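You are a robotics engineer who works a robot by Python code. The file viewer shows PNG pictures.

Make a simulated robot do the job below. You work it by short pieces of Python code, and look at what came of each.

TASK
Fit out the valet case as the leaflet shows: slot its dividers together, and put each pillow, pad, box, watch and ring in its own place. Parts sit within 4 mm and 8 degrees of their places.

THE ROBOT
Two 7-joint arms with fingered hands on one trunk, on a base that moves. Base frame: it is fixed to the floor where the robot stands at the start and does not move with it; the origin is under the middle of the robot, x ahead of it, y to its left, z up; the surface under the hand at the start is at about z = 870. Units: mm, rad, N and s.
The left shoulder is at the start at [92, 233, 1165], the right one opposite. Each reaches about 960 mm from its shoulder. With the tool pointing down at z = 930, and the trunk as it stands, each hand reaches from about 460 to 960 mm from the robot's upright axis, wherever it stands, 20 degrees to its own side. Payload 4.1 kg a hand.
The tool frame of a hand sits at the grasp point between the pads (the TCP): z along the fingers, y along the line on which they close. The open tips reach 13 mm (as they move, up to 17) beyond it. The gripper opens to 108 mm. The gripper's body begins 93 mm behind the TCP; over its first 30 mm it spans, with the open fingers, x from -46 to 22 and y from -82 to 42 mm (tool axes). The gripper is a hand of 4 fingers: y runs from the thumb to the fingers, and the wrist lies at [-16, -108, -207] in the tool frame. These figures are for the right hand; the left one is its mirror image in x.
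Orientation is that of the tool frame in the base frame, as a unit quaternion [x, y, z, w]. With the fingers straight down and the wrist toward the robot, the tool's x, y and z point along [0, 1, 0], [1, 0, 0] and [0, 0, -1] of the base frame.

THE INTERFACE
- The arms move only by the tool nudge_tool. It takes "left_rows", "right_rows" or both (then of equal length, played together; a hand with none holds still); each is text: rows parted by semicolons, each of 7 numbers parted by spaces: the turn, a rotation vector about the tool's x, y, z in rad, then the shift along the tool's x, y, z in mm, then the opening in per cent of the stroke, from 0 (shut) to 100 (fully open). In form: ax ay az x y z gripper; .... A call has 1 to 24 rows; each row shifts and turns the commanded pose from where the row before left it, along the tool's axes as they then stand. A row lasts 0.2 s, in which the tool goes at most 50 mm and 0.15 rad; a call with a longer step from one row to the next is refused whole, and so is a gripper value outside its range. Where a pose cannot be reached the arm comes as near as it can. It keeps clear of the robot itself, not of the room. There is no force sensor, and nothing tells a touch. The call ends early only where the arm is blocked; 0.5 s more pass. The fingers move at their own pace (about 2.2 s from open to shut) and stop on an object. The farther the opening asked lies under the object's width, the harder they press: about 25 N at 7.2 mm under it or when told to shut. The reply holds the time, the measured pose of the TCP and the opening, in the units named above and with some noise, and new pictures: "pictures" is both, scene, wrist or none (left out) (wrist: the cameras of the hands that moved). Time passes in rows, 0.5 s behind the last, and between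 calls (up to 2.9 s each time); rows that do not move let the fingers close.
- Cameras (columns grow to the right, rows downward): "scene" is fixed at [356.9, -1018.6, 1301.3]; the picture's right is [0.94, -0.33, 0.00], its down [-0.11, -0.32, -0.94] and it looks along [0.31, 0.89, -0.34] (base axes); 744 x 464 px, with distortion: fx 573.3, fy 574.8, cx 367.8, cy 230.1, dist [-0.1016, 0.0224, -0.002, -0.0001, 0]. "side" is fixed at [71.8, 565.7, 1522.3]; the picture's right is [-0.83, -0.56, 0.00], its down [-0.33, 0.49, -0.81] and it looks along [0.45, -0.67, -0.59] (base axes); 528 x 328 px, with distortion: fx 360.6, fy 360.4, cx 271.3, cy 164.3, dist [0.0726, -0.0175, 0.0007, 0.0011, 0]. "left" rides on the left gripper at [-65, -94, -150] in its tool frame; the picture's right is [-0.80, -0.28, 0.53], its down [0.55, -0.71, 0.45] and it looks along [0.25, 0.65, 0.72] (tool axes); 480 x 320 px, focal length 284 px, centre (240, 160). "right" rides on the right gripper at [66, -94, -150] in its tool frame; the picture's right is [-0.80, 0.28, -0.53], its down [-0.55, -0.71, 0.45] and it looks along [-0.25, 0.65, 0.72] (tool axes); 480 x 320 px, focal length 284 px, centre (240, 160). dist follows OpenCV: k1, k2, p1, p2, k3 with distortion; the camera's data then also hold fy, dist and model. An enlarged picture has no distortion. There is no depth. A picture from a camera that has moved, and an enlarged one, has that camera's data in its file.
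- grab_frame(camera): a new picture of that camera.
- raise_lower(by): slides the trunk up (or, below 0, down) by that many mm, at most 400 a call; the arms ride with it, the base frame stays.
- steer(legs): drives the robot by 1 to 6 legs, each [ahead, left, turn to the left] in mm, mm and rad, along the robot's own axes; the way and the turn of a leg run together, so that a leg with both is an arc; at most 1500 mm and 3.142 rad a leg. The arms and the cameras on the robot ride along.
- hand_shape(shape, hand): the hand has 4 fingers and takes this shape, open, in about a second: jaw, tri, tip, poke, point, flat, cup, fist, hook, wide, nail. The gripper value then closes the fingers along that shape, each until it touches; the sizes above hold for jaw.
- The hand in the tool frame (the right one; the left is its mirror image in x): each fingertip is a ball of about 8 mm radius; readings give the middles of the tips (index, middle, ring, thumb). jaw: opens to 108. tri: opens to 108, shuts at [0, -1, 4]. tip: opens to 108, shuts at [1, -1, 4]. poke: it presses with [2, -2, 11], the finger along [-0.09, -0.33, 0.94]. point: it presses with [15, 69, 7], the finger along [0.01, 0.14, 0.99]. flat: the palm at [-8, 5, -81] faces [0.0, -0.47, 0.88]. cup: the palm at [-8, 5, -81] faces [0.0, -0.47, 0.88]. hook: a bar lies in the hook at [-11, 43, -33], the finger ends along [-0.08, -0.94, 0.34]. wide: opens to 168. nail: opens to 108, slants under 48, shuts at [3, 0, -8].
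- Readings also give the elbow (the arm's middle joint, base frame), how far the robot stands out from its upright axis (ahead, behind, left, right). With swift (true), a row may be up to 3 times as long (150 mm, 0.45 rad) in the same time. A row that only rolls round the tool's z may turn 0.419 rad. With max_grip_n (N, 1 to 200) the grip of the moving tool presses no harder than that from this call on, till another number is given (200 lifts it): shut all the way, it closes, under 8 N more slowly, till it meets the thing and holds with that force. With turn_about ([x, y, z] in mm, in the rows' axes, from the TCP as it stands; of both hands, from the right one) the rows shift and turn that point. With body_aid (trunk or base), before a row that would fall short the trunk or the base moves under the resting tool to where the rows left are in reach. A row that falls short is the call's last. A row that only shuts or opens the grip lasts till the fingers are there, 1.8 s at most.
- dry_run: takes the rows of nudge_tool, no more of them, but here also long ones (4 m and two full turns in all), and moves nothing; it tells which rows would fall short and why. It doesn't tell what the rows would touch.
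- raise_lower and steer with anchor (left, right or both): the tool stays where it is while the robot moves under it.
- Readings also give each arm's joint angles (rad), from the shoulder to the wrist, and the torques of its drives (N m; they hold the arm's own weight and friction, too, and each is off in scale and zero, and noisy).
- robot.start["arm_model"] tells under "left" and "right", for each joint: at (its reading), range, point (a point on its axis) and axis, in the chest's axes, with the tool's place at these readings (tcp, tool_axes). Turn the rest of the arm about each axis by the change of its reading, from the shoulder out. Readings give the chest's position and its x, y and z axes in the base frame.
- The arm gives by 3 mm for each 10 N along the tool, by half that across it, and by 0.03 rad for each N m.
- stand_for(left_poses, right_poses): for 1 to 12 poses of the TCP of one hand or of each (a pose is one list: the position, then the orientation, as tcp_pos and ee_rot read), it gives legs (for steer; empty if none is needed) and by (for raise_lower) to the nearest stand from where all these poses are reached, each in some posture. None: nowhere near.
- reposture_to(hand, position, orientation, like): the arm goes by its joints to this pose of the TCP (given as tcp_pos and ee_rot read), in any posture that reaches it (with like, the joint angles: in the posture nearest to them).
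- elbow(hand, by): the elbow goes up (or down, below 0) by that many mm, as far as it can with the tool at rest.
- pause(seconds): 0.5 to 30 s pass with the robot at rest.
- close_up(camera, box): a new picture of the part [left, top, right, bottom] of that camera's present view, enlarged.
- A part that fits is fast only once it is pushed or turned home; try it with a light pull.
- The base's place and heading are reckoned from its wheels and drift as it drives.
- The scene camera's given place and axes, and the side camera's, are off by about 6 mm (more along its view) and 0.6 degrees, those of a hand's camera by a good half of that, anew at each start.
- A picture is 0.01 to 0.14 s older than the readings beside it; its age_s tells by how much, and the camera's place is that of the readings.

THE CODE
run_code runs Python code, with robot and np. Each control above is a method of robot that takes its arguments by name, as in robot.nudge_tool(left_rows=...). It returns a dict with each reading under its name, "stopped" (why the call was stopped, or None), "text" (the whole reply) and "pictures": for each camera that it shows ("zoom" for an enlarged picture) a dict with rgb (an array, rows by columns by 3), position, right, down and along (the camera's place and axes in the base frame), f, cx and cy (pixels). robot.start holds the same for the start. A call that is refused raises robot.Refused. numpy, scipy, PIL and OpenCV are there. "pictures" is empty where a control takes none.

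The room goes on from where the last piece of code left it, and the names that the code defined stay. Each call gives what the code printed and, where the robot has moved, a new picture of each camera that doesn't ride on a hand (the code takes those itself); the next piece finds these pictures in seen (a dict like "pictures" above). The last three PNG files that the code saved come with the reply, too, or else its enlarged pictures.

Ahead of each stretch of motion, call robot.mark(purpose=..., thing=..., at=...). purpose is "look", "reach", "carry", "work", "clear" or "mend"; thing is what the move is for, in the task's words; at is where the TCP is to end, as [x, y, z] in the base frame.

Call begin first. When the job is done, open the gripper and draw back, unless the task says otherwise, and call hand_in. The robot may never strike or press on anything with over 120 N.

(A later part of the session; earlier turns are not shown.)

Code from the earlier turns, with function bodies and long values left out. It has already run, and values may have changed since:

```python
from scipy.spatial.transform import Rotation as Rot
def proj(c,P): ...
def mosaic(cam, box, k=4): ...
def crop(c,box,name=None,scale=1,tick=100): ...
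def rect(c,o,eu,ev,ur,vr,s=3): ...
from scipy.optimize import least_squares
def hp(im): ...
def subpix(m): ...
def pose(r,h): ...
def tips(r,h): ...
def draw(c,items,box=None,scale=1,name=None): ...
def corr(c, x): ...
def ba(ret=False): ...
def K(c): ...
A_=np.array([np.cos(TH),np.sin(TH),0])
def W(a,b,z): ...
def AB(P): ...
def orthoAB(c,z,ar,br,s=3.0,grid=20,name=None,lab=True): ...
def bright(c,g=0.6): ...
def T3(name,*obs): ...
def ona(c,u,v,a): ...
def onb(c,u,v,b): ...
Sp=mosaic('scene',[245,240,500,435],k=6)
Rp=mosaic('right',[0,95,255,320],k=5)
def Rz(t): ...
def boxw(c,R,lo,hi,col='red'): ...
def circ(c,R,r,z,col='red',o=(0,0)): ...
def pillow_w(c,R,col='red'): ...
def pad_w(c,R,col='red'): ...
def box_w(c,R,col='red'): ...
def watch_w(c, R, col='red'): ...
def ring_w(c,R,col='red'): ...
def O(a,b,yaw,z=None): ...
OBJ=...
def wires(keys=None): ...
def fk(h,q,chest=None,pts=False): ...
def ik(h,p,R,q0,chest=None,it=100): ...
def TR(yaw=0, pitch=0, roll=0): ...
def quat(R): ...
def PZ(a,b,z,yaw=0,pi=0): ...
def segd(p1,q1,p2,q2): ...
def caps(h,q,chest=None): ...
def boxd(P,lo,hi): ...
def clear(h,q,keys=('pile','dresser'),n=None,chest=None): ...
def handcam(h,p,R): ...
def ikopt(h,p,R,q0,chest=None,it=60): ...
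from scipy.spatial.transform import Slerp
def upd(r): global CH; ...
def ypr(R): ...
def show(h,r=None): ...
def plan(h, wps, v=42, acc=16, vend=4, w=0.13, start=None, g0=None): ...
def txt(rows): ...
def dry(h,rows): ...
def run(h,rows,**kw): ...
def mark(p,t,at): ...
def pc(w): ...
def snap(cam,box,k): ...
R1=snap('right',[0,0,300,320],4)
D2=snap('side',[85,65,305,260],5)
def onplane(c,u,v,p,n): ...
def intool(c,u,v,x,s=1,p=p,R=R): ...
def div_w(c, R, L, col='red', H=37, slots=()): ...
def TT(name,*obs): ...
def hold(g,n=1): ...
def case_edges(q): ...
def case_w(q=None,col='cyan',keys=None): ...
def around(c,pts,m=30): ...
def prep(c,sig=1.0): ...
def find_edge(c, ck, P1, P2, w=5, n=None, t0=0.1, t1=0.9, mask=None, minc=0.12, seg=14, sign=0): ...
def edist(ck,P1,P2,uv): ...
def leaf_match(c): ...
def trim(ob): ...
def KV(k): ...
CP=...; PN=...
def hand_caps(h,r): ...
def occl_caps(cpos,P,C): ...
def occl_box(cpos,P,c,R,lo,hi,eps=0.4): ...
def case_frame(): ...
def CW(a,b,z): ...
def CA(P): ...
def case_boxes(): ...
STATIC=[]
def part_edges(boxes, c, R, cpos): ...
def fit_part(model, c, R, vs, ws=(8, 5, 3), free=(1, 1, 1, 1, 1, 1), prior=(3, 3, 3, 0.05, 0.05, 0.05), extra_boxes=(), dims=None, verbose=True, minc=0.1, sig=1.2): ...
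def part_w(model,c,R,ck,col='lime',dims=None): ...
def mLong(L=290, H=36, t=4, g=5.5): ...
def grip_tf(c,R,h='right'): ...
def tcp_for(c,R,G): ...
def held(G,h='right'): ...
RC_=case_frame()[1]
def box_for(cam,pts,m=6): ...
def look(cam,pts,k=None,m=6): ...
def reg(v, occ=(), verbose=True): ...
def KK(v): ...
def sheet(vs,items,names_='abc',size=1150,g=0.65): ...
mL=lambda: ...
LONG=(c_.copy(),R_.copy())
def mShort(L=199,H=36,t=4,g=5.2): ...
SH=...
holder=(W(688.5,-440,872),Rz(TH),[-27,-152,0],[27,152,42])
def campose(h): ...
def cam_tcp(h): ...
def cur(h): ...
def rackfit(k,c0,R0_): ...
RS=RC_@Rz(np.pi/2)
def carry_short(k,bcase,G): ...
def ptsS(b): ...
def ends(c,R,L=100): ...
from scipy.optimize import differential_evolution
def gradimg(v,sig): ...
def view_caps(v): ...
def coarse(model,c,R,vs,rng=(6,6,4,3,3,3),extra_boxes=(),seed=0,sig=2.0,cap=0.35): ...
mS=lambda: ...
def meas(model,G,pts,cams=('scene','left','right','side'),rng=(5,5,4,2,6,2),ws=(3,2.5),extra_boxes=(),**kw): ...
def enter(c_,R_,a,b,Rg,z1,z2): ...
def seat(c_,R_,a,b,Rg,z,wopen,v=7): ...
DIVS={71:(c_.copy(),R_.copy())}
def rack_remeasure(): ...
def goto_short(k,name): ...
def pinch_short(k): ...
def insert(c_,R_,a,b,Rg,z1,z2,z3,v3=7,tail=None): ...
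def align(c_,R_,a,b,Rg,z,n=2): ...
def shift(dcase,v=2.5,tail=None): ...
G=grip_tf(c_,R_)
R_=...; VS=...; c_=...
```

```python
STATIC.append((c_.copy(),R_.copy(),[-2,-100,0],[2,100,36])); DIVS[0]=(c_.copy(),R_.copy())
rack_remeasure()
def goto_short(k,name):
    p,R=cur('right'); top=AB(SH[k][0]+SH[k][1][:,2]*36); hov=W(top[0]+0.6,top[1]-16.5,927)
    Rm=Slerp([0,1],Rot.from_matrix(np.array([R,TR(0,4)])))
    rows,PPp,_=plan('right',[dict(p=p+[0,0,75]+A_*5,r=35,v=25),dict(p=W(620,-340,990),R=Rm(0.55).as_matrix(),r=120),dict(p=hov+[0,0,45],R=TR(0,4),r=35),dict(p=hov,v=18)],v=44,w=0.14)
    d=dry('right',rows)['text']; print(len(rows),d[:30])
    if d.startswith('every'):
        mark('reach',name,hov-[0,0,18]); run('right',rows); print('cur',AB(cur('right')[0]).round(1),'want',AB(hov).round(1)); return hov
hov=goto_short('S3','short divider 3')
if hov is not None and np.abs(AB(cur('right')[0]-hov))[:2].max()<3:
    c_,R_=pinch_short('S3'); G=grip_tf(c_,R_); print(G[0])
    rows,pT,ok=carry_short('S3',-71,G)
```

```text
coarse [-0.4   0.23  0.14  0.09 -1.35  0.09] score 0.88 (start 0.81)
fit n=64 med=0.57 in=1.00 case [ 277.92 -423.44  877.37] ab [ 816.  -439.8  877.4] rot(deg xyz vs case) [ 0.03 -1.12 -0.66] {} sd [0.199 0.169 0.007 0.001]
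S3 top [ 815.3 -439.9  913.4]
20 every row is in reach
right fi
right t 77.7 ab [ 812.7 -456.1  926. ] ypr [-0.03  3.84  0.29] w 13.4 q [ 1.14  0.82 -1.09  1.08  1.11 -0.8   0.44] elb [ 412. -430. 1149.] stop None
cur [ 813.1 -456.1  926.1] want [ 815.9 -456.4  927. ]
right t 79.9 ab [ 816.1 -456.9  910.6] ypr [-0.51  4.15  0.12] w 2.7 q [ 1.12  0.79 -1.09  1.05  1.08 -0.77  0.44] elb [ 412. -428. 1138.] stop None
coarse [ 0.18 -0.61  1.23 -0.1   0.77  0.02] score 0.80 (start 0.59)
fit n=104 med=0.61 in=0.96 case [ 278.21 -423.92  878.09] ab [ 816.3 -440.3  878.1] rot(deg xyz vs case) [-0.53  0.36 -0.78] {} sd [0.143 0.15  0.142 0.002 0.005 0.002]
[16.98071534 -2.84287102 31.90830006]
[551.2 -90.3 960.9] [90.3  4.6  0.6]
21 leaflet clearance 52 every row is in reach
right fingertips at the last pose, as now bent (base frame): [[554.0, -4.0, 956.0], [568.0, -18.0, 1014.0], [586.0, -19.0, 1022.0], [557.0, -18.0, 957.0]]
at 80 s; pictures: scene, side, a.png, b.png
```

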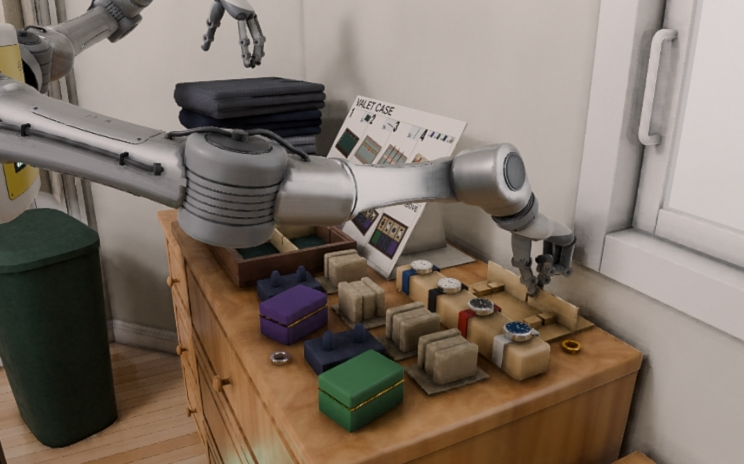

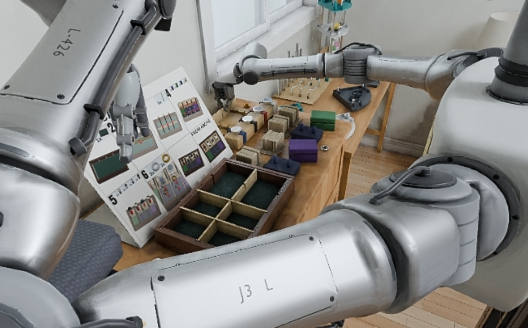

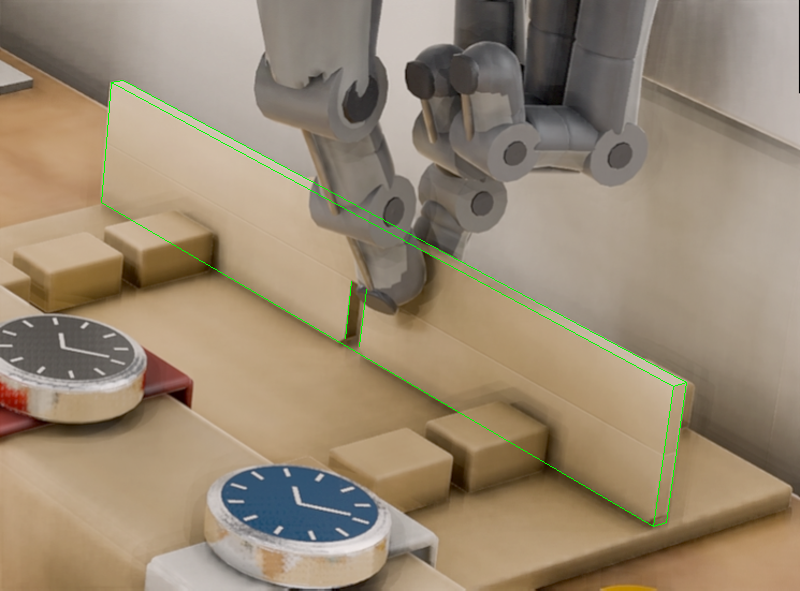

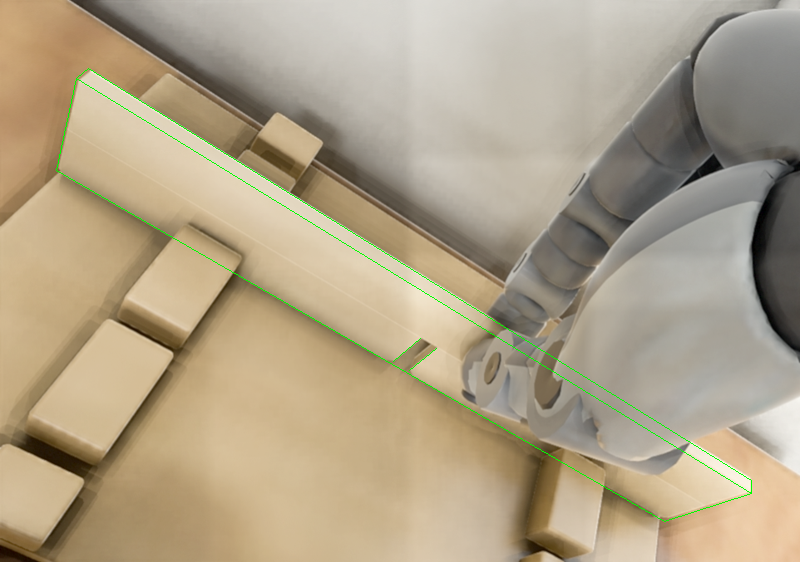

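```python
mark('carry','short divider 3',pT-[0,0,44])
r=run('right',rows)
c_,R_,VS=meas(mS,G,ptsS(-71),rng=(7,5,4,2,8,3)); ends(c_,R_)
sheet(VS[1:],lambda ck:part_w(mS,c_,R_,ck)+case_w(keys='t'),size=900)
```

```text
right t 85.4 ab [549.9 -91.3 960.4] ypr [90.51  4.32  0.82] w 2.3 q [ 1.15  0.8  -1.06  1.94  1.72 -1.02 -0.49] elb [ 416. -424. 1155.] stop None
reg left n 101 med 0.68 [0.32 0.13 0.01] [-0.12  0.07 -0.03]
reg right n 39 med 0.21 [ 0.18  0.07 -0.79] [-0.02  0.07  0.02]
pred [ -1.26 -72.03 928.65] [ 0.21  0.29 90.22]
coarse [ 0.   -0.15  0.12 -0.08  1.26  1.5 ] score 0.98 (start 0.79)
fit n=126 med=0.41 in=0.94 case [-6.8000e-01 -7.1920e+01  9.2863e+02] ab [533.2 -91.7 928.6] rot(deg xyz vs case) [-0.2   1.54 91.72] {} sd [0.117 0.094 0.077 0.001 0.004 0.001]
ends [[-100.63, -74.93, 928.28], [-0.68, -71.92, 928.63], [99.27, -68.9, 928.99]] top [-0.84, -70.95, 964.62]
at 85 s; pictures: scene, side, a.png, b.png, c.png
```

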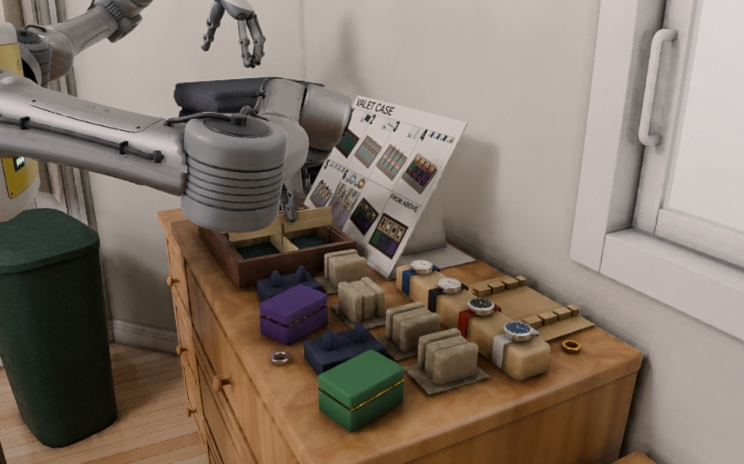

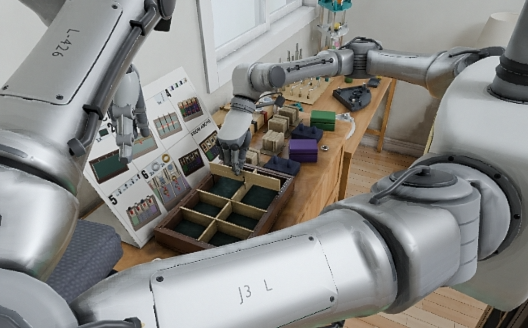

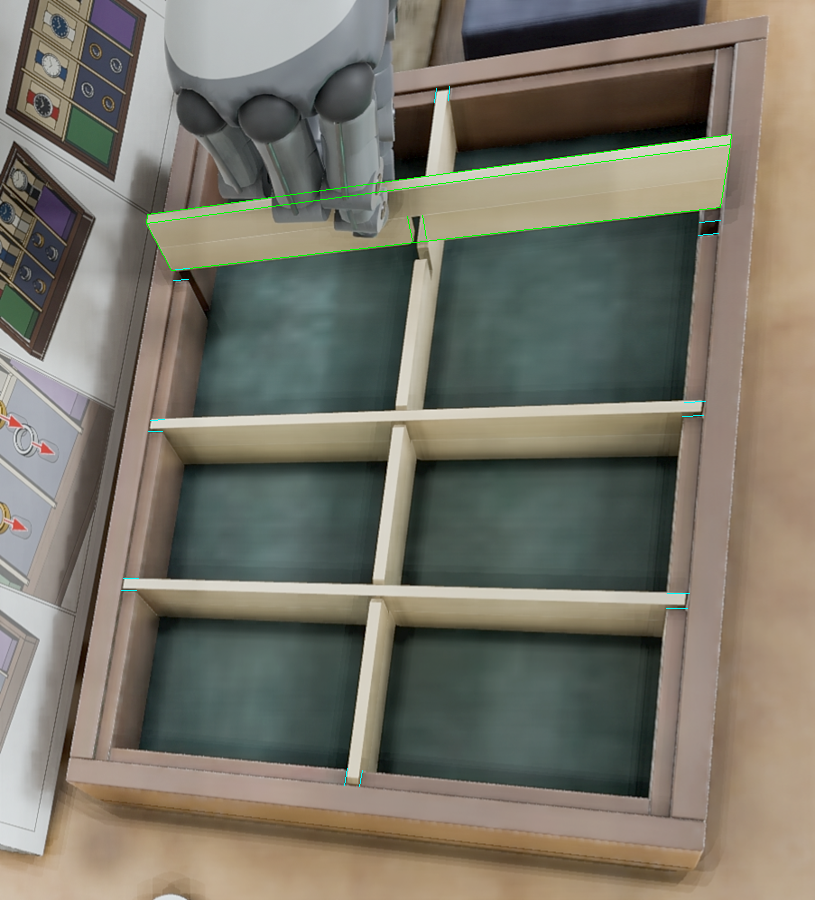

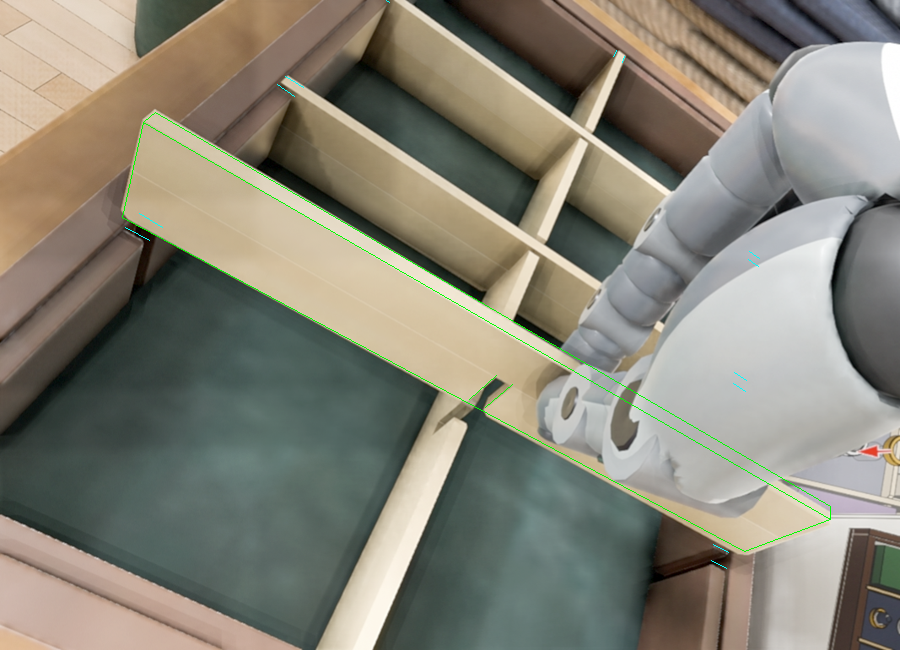

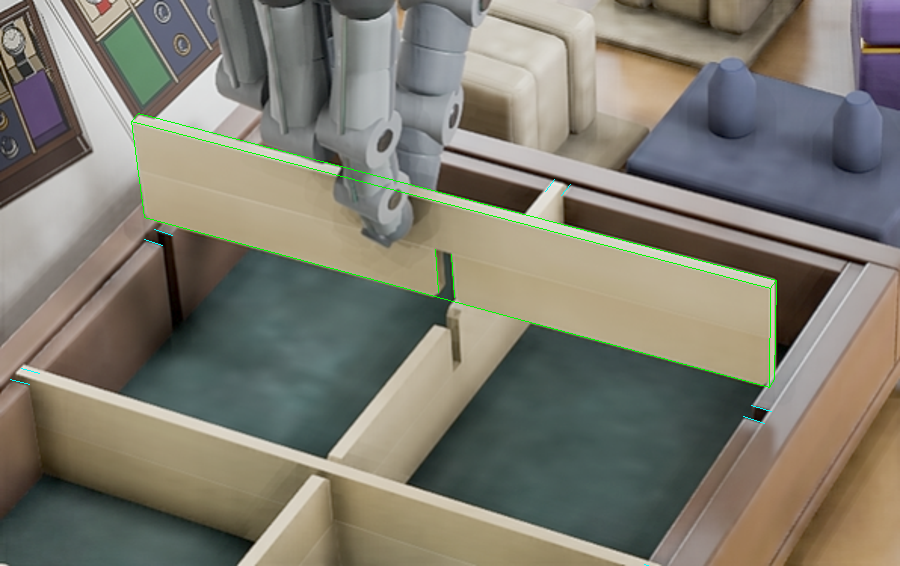

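```python
G=align(c_,R_,0.1,-71,RS,923,n=3)
c_,R_,VS=meas(mS,G,ptsS(-71),cams=('left','right','side'),rng=(3,3,3,1.5,2,2)); ends(c_,R_)
sheet(VS[1:],lambda ck:part_w(mS,c_,R_,ck)+case_w(keys='t'),size=850)
```

```text
right t 86.5 ab [551.2 -90.9 953.5] ypr [89.25  6.02  0.64] w 2.3 q [ 1.13  0.81 -1.06  1.94  1.71 -0.99 -0.49] elb [ 409. -431. 1146.] stop None
reg left n 99 med 0.62 [0.36 0.09 0.03] [-0.12  0.07 -0.04]
reg right n 44 med 0.37 [-1.66  0.03  2.22] [ 0.04 -0.04 -0.1 ]
pred [ 2.0000e-01 -7.0990e+01  9.2173e+02] [-0.38 -0.12 90.35]
coarse [ 0.03  1.36 -1.1   0.28 -0.77  0.05] score 0.97 (start 0.84)
fit n=94 med=0.51 in=0.99 case [ -1.55 -72.01 920.78] ab [532.3 -91.8 920.8] rot(deg xyz vs case) [ 0.13 -0.22 90.11] {} sd [0.118 0.101 0.111 0.002 0.004 0.002]
ends [[-101.55, -72.21, 921.01], [-1.55, -72.01, 920.78], [98.45, -71.81, 920.56]] top [-1.47, -72.15, 956.78]
at 86 s; pictures: scene, side, a.png, b.png
```

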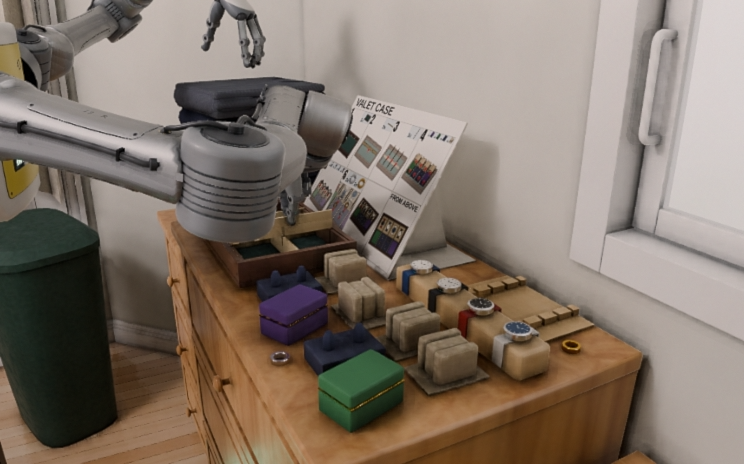

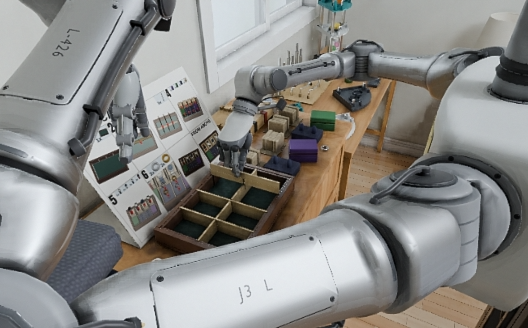

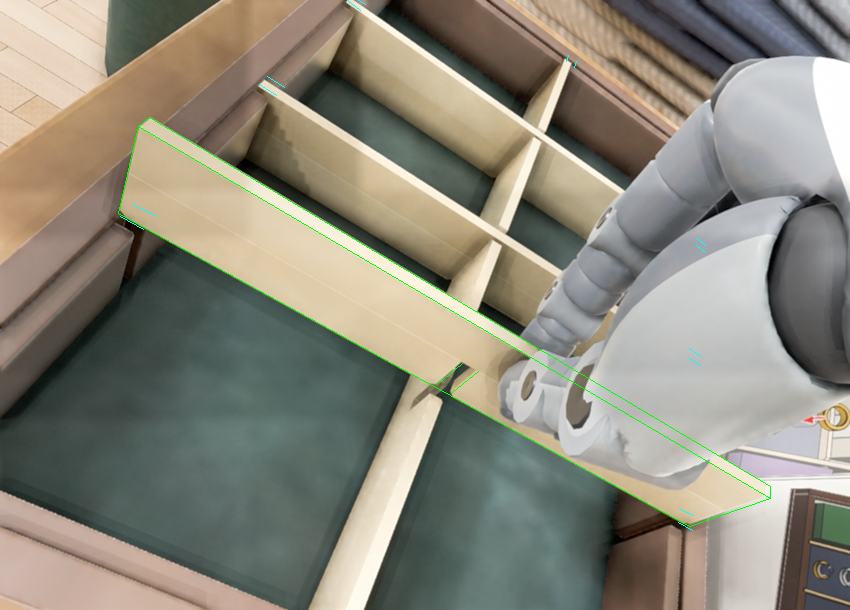

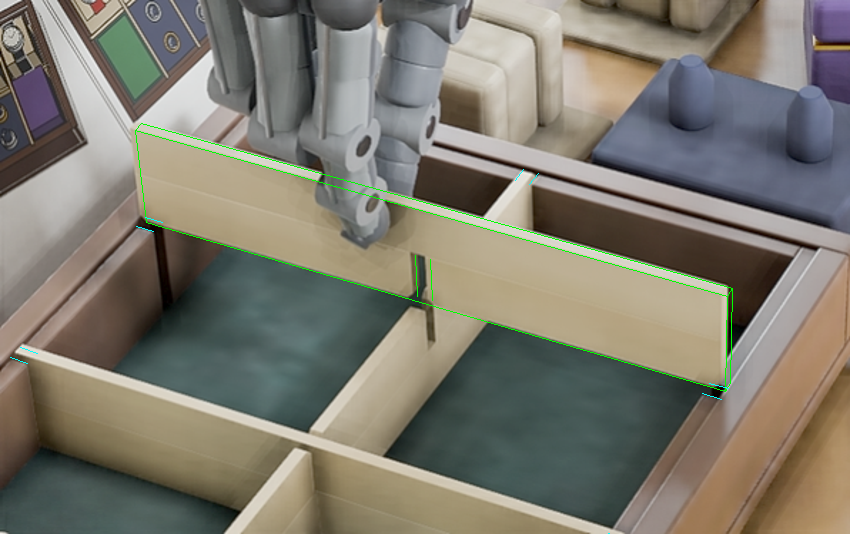

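```python
def static_edges(cp):
    E=[e for k,e in case_edges(CP).items() if k[0] in 'olgi']
    for (c,R),m in [(LONG,mL)]+[(d,mS) for d in DIVS.values()]:
        E+=[(c+R@e[4],c+R@e[5]) for e in part_edges(m()['boxes'],c,R,cp) if e[1]==1 and e[3]==1]
    return E
def reg(v,occ=(),verbose=True,extraE=()):
    ck=K(v); C=view_caps(v); cbx=case_boxes(); cp=ck['position']; E=static_edges(cp)+list(extraE)
    def mask(P,m=None): return not(occl_caps(cp,P,C) or any(occl_box(cp,P,*b,-1) for b in list(occ)+BLK) or any(occl_box(cp,P,*b,0.6) for b in STATIC) or any(occl_box(cp,P,b[0],b[1],b[2],np.array(b[3])-[0,0,2],0.7) for b in cbx))
    Pl=[];Dl=[]; g=gradimg(v,2.0)
    for a,b in E:
        L=np.linalg.norm(b-a); n=int(np.clip(L/8,2,25))
        for t in (np.arange(n)+.5)/n:
            P=a+(b-a)*t
            if (P-cp)@ck['along']<30: continue
            m=proj(ck,P)
            if 15<m[0]<g.shape[1]-15 and 15<m[1]<g.shape[0]-15 and mask(P):
                d=proj(ck,P+(b-a)/L)-m; Pl.append(P); Dl.append(np.array([-d[1],d[0]])/np.linalg.norm(d))
    sg=np.array([.6,.6,.6,.0015,.0015,.0015]); x=np.zeros(6)
    if len(Pl)>10:
        Pl=np.array(Pl);Dl=np.array(Dl); A=np.stack([ck['right'],ck['down'],ck['along']],1); Q=(Pl-cp)@A
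        def score(X):
            X=np.atleast_2d(X.T)*sg; q=Q[None]-X[:,None,:3]; q=q-np.cross(X[:,None,3:],q)
            uv=np.rint(q[...,:2]/q[...,2:]*ck['f']+[ck['cx'],ck['cy']]).astype(int)
            gg=g[uv[...,1].clip(0,g.shape[0]-1),uv[...,0].clip(0,g.shape[1]-1)]
            return -np.tanh(np.linalg.norm(gg[...,:3]*Dl[:,0:1]+gg[...,3:]*Dl[:,1:2],axis=-1)/0.5).mean(1)+0.002*((X/sg)**2).sum(1)
        s=differential_evolution(score,[(-3.5,3.5)]*6,vectorized=True,updating='deferred',popsize=40,maxiter=80,seed=1,polish=False); x=s.x*sg
    obs=[]
    for w in (3,2.5):
        c1=corr(ck,x); obs=[]
        for e in E:
            if min((e[0]-cp)@ck['along'],(e[1]-cp)@ck['along'])<20: continue
            f_=find_edge(v,c1,*e,w=w,mask=mask,seg=20,minc=0.06,t0=.03,t1=.97)
            if f_: obs.append((e,np.array(f_)[:,1:3]))
        if not obs: break
        fr=lambda x:np.concatenate([edist(corr(ck,x),*e,uv)/1.5 for e,uv in obs]+[x/sg])
        sol=least_squares(fr,x,loss='cauchy',x_scale=[1,1,1,.002,.002,.002]); x=sol.x
    v['_k']=corr(ck,x)
    if verbose and obs: print('reg',v['cam'],'n',len(sol.fun)-6,'med',np.median(np.abs(sol.fun[:-6])*1.5).round(2),x[:3].round(2),np.degrees(x[3:]).round(2))
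    return v
BLK=[]
c0,R0_=held(G); occ=[(c0,R0_,[-6,-104,-4],[6,104,40])]
for v in VS[:2]: reg(v,occ)
VS.append(look('scene',ptsS(-71)))
for sub in ([0,2,3],[1,2,3],[0,1,2,3]):
    c1,R1_=coarse(mS,c0,R0_,[VS[i] for i in sub],rng=(3,3,3,1.5,2,2)); c_,R_,_=fit_part(mS,c1,R1_,[VS[i] for i in sub],ws=(3,2.5)); ends(c_,R_)
sheet(VS[1:],lambda ck:part_w(mS,c_,R_,ck)+case_w(keys='tl'),size=950)
```

```text
reg left n 224 med 0.55 [0.35 0.28 0.12] [-0.1   0.06 -0.04]
reg right n 117 med 0.48 [ 1.62 -1.04  0.81] [-0.01 -0.02 -0.07]
coarse [-0.25  1.01  1.    0.64  1.42 -0.15] score 0.98 (start 0.94)
fit n=103 med=0.22 in=1.00 case [-4.3000e-01 -7.0430e+01  9.2272e+02] ab [533.4 -90.2 922.7] rot(deg xyz vs case) [ 5.000e-02 -1.800e-01  9.012e+01] {} sd [0.139 0.105 0.12  0.002 0.005 0.002]
ends [[-100.43, -70.64, 922.81], [-0.43, -70.43, 922.72], [99.57, -70.23, 922.63]] top [-0.4, -70.55, 958.72]
coarse [ 0.3   0.73  0.81  0.46  0.25 -0.25] score 0.98 (start 0.85)
fit n=102 med=0.38 in=1.00 case [-2.3000e-01 -7.0660e+01  9.2256e+02] ab [533.6 -90.4 922.6] rot(deg xyz vs case) [-3.000e-02  2.000e-01  9.016e+01] {} sd [0.138 0.083 0.08  0.001 0.005 0.002]
ends [[-100.23, -70.94, 922.51], [-0.23, -70.66, 922.56], [99.77, -70.38, 922.62]] top [-0.25, -70.53, 958.56]
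coarse [-0.15  0.77  0.93  0.57  0.96 -0.27] score 0.98 (start 0.88)
fit n=137 med=0.37 in=1.00 case [-2.600e-01 -7.062e+01  9.226e+02] ab [533.6 -90.4 922.6] rot(deg xyz vs case) [-1.000e-02  2.000e-02  9.016e+01] {} sd [0.103 0.078 0.068 0.001 0.004 0.001]
ends [[-100.26, -70.91, 922.57], [-0.26, -70.62, 922.6], [99.74, -70.33, 922.63]] top [-0.27, -70.61, 958.6]
at 86 s; pictures: a.png, b.png, c.png
```

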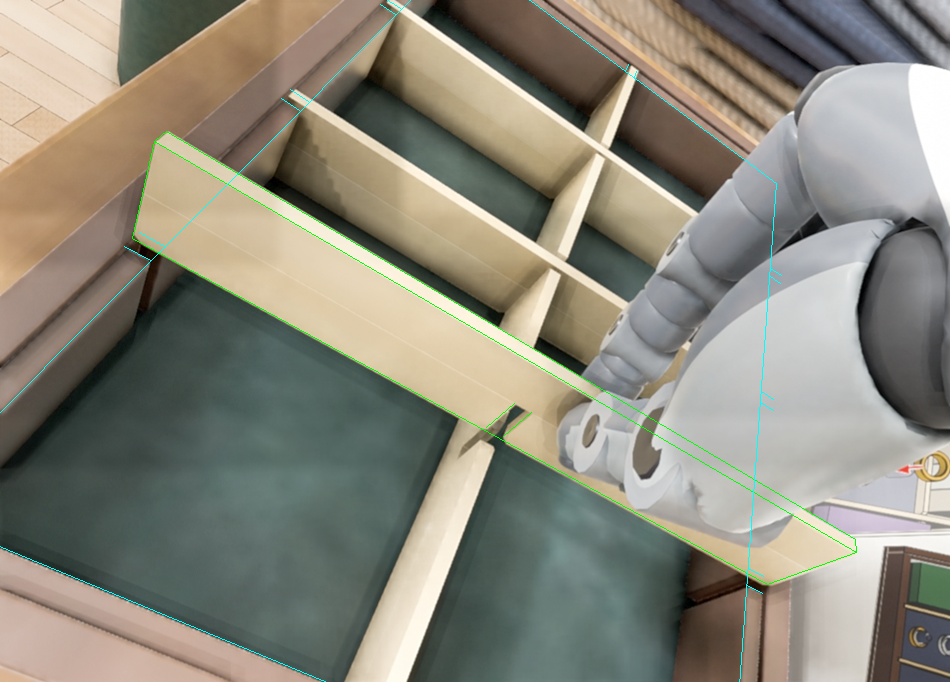

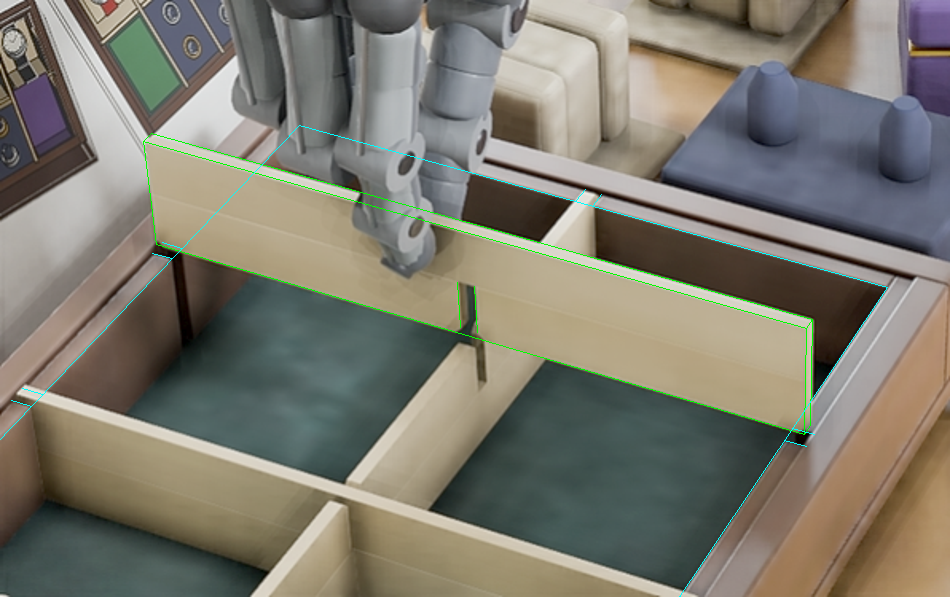

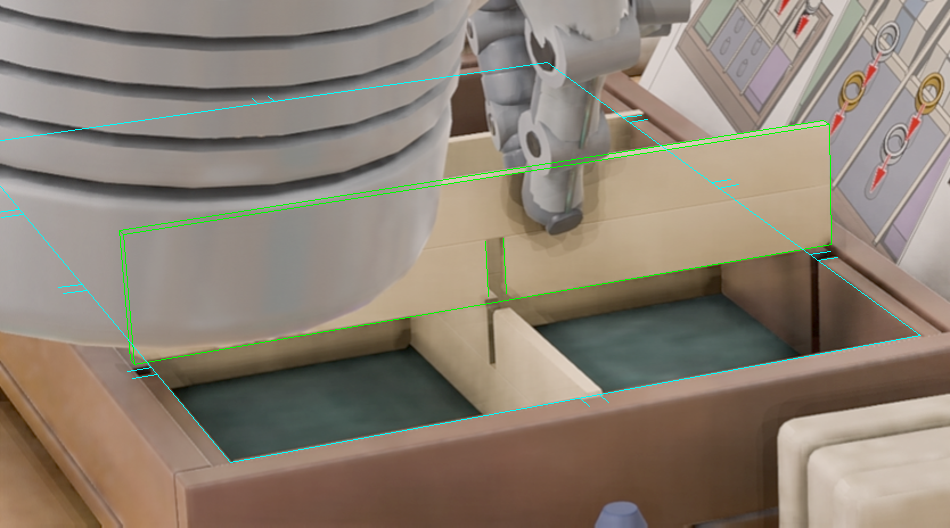

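```python
G=grip_tf(c_,R_)
p,R=cur('right'); R2_=Rz(np.radians(-0.14))@R
rows,_,_=plan('right',[dict(p=p+RC_@[0.3,-0.45,-0.8],R=R2_,v=1.5,r=0),dict(p=p+RC_@[0.3,-0.45,-7.6],v=2.2)],vend=2,w=0.6); run('right',rows)
c_,R_,VS=meas(mS,G,ptsS(-71),cams=('left','right','side'),rng=(2,2,4,3,2,1)); ends(c_,R_)
sheet(VS[1:],lambda ck:part_w(mS,c_,R_,ck),size=750)
```

```text
right t 87.8 ab [551.5 -91.9 945.3] ypr [88.66  5.9   0.79] w 2.3 q [ 1.11  0.81 -1.06  1.94  1.7  -0.98 -0.48] elb [ 410. -433. 1145.] stop None
reg left n 226 med 0.52 [0.32 0.25 0.12] [-0.1   0.07 -0.05]
reg right n 128 med 0.47 [ 0.38 -0.53  0.12] [ 0.01  0.03 -0.06]
pred [ 3.6000e-01 -7.0890e+01  9.1512e+02] [ 0.12  0.14 89.66]
coarse [-0.44  0.58  0.2  -0.15 -0.32  0.35] score 0.99 (start 0.91)
fit n=103 med=0.31 in=1.00 case [ 8.0000e-02 -7.1470e+01  9.1515e+02] ab [534.  -91.2 915.1] rot(deg xyz vs case) [-2.000e-02  9.000e-02  8.996e+01] {} sd [0.117 0.083 0.107 0.002 0.004 0.001]
ends [[-99.92, -71.41, 915.12], [0.08, -71.47, 915.15], [100.08, -71.53, 915.18]] top [0.07, -71.41, 951.15]
at 88 s; pictures: scene, side, a.png, b.png
```

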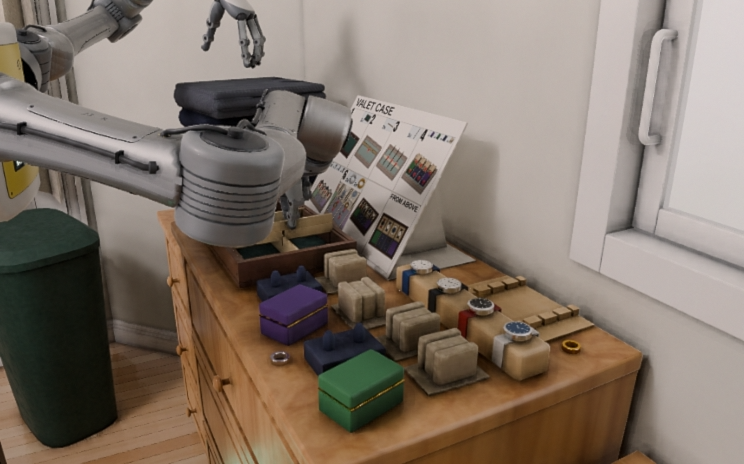

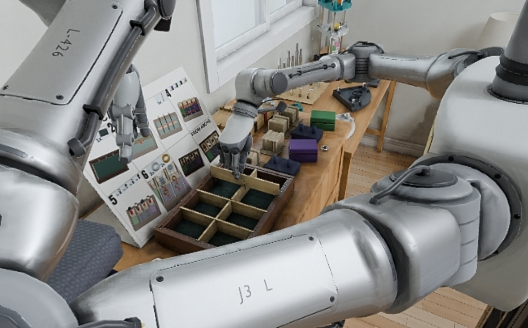

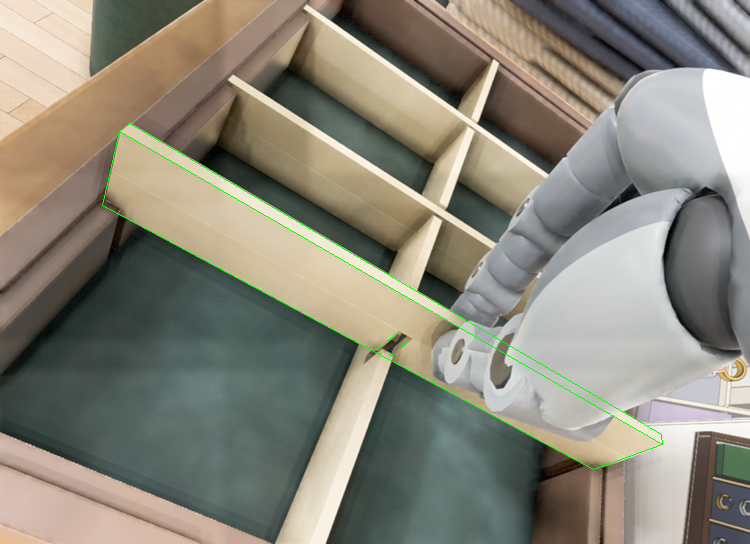

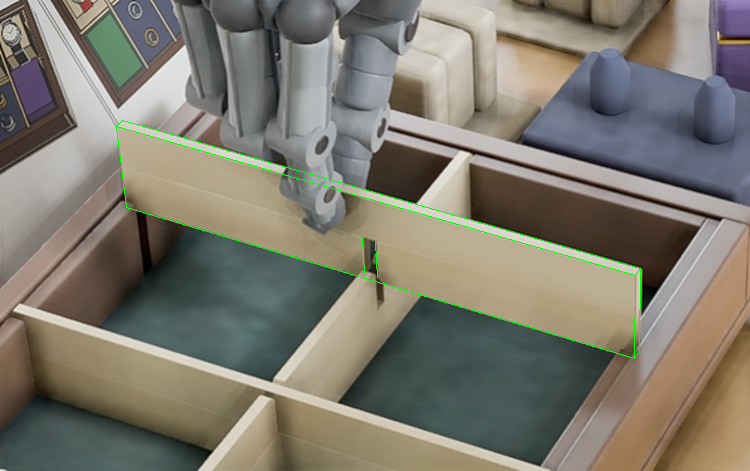

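```python
shift([[0.1,0.4,-6],[0.1,0.4,-30.3]],v=6,tail=np.vstack([hold(0,1),hold(pc(11),2)]))
c_,R_,VS=meas(mS,[CW(0,-71,885),RS],[CW(a,-71+db,z) for a in(-115,115) for db in(-20,20) for z in(885,935)],cams=('left','right','side'),rng=(2,2,6,3,2,1)); ends(c_,R_)
sheet(VS[2:],lambda ck:part_w(mS,c_,R_,ck),size=750,names_='c')
STATIC.append((c_.copy(),R_.copy(),[-2,-100,0],[2,100,36])); DIVS[-71]=(c_.copy(),R_.copy())
def mPil(A=45.5,B=32,h=4,ca=29,cb=26.5,ci=11,H=46,ma=26.5,Hm=42,r=4):
    return dict(boxes=[([-A,-B,0],[A,B,h],1.5),([-ca,ci,h],[ca,cb,H],r),([-ca,-cb,h],[ca,-ci,H],r),([-ma,-ci,h],[ma,ci,Hm],r)])
def mPad(A=45.5,B=32,H=28,r=3):
    return dict(boxes=[([-A,-B,0],[A,B,H],r),([14,-8,H-8],[30,8,H+22],7.99),([-30,-8,H-8],[-14,8,H+22],7.99)],skip=lambda q:(q[2]>H-1 and q[2]<H+2 and abs(q[1])<10 and abs(q[0])<32))
def mBox(A=42,B=28,H=48,r=3):
    return dict(boxes=[([-A,-B,0],[A,B,H],r)])
Dp=snap('side',[228,103,345,175],6)
for v in (Sp,Rp): v['read']=None
Rp['_k']=corr(K(Rp),PN['R0']); R1['_k']=KV('R1'); R1['read']=None
OBJ['pil1']=O(596,-229.5,-2.5); OBJ['purple']=O(461.5,-337,25); OBJ['green']=O(467,-544,18)
MOD={'pil':mPil,'pad':mPad,'pur':mBox,'gre':mBox}
def obj_boxes(skip=None): 
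    o=[holder]
    for k,(c,R) in OBJ.items():
        if k==skip: continue
        if k[:3] in MOD: o+=[(c,R,b[0],b[1]) for b in MOD[k[:3]]()['boxes']]
        elif k[0]=='w': o.append((c,R,[-31,-19,-45],[31,19,0]))
    return o
for k in ['pil1','pil2','pil3','pil4','pad1','pad2','purple','green']:
    m=MOD[k[:3]]; vs=[Sp,Rp,R1,D2]
    if k=='green': vs=[Sp,D2]
    c,R=coarse(m,*OBJ[k],vs,rng=(4,4,0.1,0.01,0.01,3),extra_boxes=obj_boxes(k))
    dims={'pil':dict(A=45.5,B=32,ca=29,cb=26.5,H=46),'pad':dict(A=45.5,B=32,H=28)}.get(k[:3],dict(A=42,B=28,H=48))
    print(k,end=' '); c,R,dm=fit_part(m,c,R,vs,ws=(5,4,3),free=(1,1,0,0,0,1),extra_boxes=obj_boxes(k),dims=dims); OBJ[k]=(c,R)
sheet([Sp,Rp],lambda ck:sum([part_w(MOD[k[:3]],*OBJ[k],ck) for k in OBJ if k[:3] in MOD],[]),size=1400,g=0.8)
```

```text
right t 90.9 ab [550.7 -91.2 914.9] ypr [88.55  5.79  0.8 ] w 10.6 q [ 1.09  0.79 -1.11  1.92  1.67 -0.94 -0.51] elb [ 407. -431. 1126.] stop None
reg left n 228 med 0.52 [0.24 0.3  0.15] [-0.1   0.08 -0.04]
reg right n 102 med 0.5 [ 0.65 -1.84 -0.04] [-0.12  0.01 -0.01]
pred [ -0. -71. 885.] [ 0.  0. 90.]
coarse [-0.36 -1.19  0.27 -0.04 -0.01 -0.1 ] score 1.00 (start 0.99)
fit n=73 med=0.33 in=1.00 case [ 7.6000e-01 -7.1270e+01  8.8529e+02] ab [534.6 -91.  885.3] rot(deg xyz vs case) [4.000e-02 8.000e-02 8.986e+01] {} sd [0.129 0.203 0.116 0.002 0.004 0.002]
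ends [[-99.24, -71.02, 885.36], [0.76, -71.27, 885.29], [100.76, -71.52, 885.21]] top [0.78, -71.22, 921.28]
coarse [ 0.59  1.24  0.09 -0.    0.   -0.56] score 0.83 (start 0.76)
pil1 fit n=142 med=0.44 in=0.96 case [  61.05 -209.04  872.09] ab [ 596.6 -228.   872.1] rot(deg xyz vs case) [-0.    0.   -3.69] {'A': 45.24, 'B': 32.17, 'ca': 29.09, 'cb': 26.45, 'H': 45.03} sd [0.084 0.078 0.003 0.118 0.108 0.118 0.098 0.303]
coarse [ 0.5  -0.85  0.07  0.01  0.01 -1.25] score 0.89 (start 0.84)
pil2 fit n=176 med=0.46 in=0.90 case [  33.16 -325.86  872.07] ab [ 570.1 -345.2  872.1] rot(deg xyz vs case) [1.000e-02 1.000e-02 8.902e+01] {'A': 45.12, 'B': 32.16, 'ca': 29.45, 'cb': 26.77, 'H': 45.31} sd [0.07  0.097 0.003 0.085 0.137 0.12  0.151 0.3  ]
coarse [ 0.98 -2.5   0.06 -0.01 -0.01  0.1 ] score 0.83 (start 0.66)
pil3 fit n=141 med=0.59 in=0.95 case [  56.35 -431.08  872.06] ab [ 594.5 -450.1  872.1] rot(deg xyz vs case) [-0.01 -0.01 -0.86] {'A': 44.91, 'B': 32.05, 'ca': 28.7, 'cb': 27.17, 'H': 44.78} sd [0.11  0.087 0.004 0.188 0.13  0.117 0.149 0.297]
coarse [ 0.18 -2.65  0.05 -0.01 -0.01 -1.04] score 0.80 (start 0.72)
pil4 fit n=156 med=0.41 in=0.91 case [  54.23 -516.68  872.05] ab [ 593.4 -535.7  872.1] rot(deg xyz vs case) [-0.01 -0.01 -3.15] {'A': 44.3, 'B': 31.72, 'ca': 28.52, 'cb': 27.48, 'H': 45.75} sd [0.078 0.069 0.003 0.172 0.084 0.095 0.116 0.28 ]
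coarse [ 0.21 -0.17 -0.08  0.01  0.01  1.62] score 0.69 (start 0.68)
pad1 fit n=97 med=0.30 in=0.99 case [ -45.86 -219.91  871.92] ab [ 489.8 -240.2  871.9] rot(deg xyz vs case) [ 0.01  0.01 -0.79] {'A': 45.41, 'B': 32.5, 'H': 27.88} sd [0.11  0.211 0.003 0.096 0.22  0.212]
coarse [-0.2  -0.33 -0.08 -0.    0.   -0.31] score 0.85 (start 0.84)
pad2 fit n=130 med=0.24 in=1.00 case [ -48.65 -429.53  871.92] ab [ 489.5 -449.8  871.9] rot(deg xyz vs case) [-0.    0.   -0.77] {'A': 45.38, 'B': 32.31, 'H': 27.86} sd [0.062 0.061 0.002 0.065 0.073 0.11 ]
coarse [ 1.11 -0.14  0.1   0.01 -0.01  0.28] score 0.76 (start 0.74)
purple fit n=112 med=0.29 in=0.92 case [ -74.55 -315.78  872.1 ] ab [ 462.2 -336.4  872.1] rot(deg xyz vs case) [ 1.000e-02 -1.000e-02  2.474e+01] {'A': 42.44, 'B': 28.16, 'H': 49.28} sd [0.088 0.052 0.002 0.087 0.055 0.104]
coarse [ 0.56  0.95  0.1  -0.   -0.   -1.41] score 0.38 (start 0.32)
green fit n=54 med=0.23 in=0.93 case [ -71.66 -522.98  872.1 ] ab [ 467.6 -543.5  872.1] rot(deg xyz vs case) [-0.   -0.   15.45] {'A': 42.8, 'B': 28.58, 'H': 48.95} sd [0.154 0.244 0.004 0.115 0.147 0.202]
at 91 s; pictures: scene, side, c.png, a.png, b.png
```

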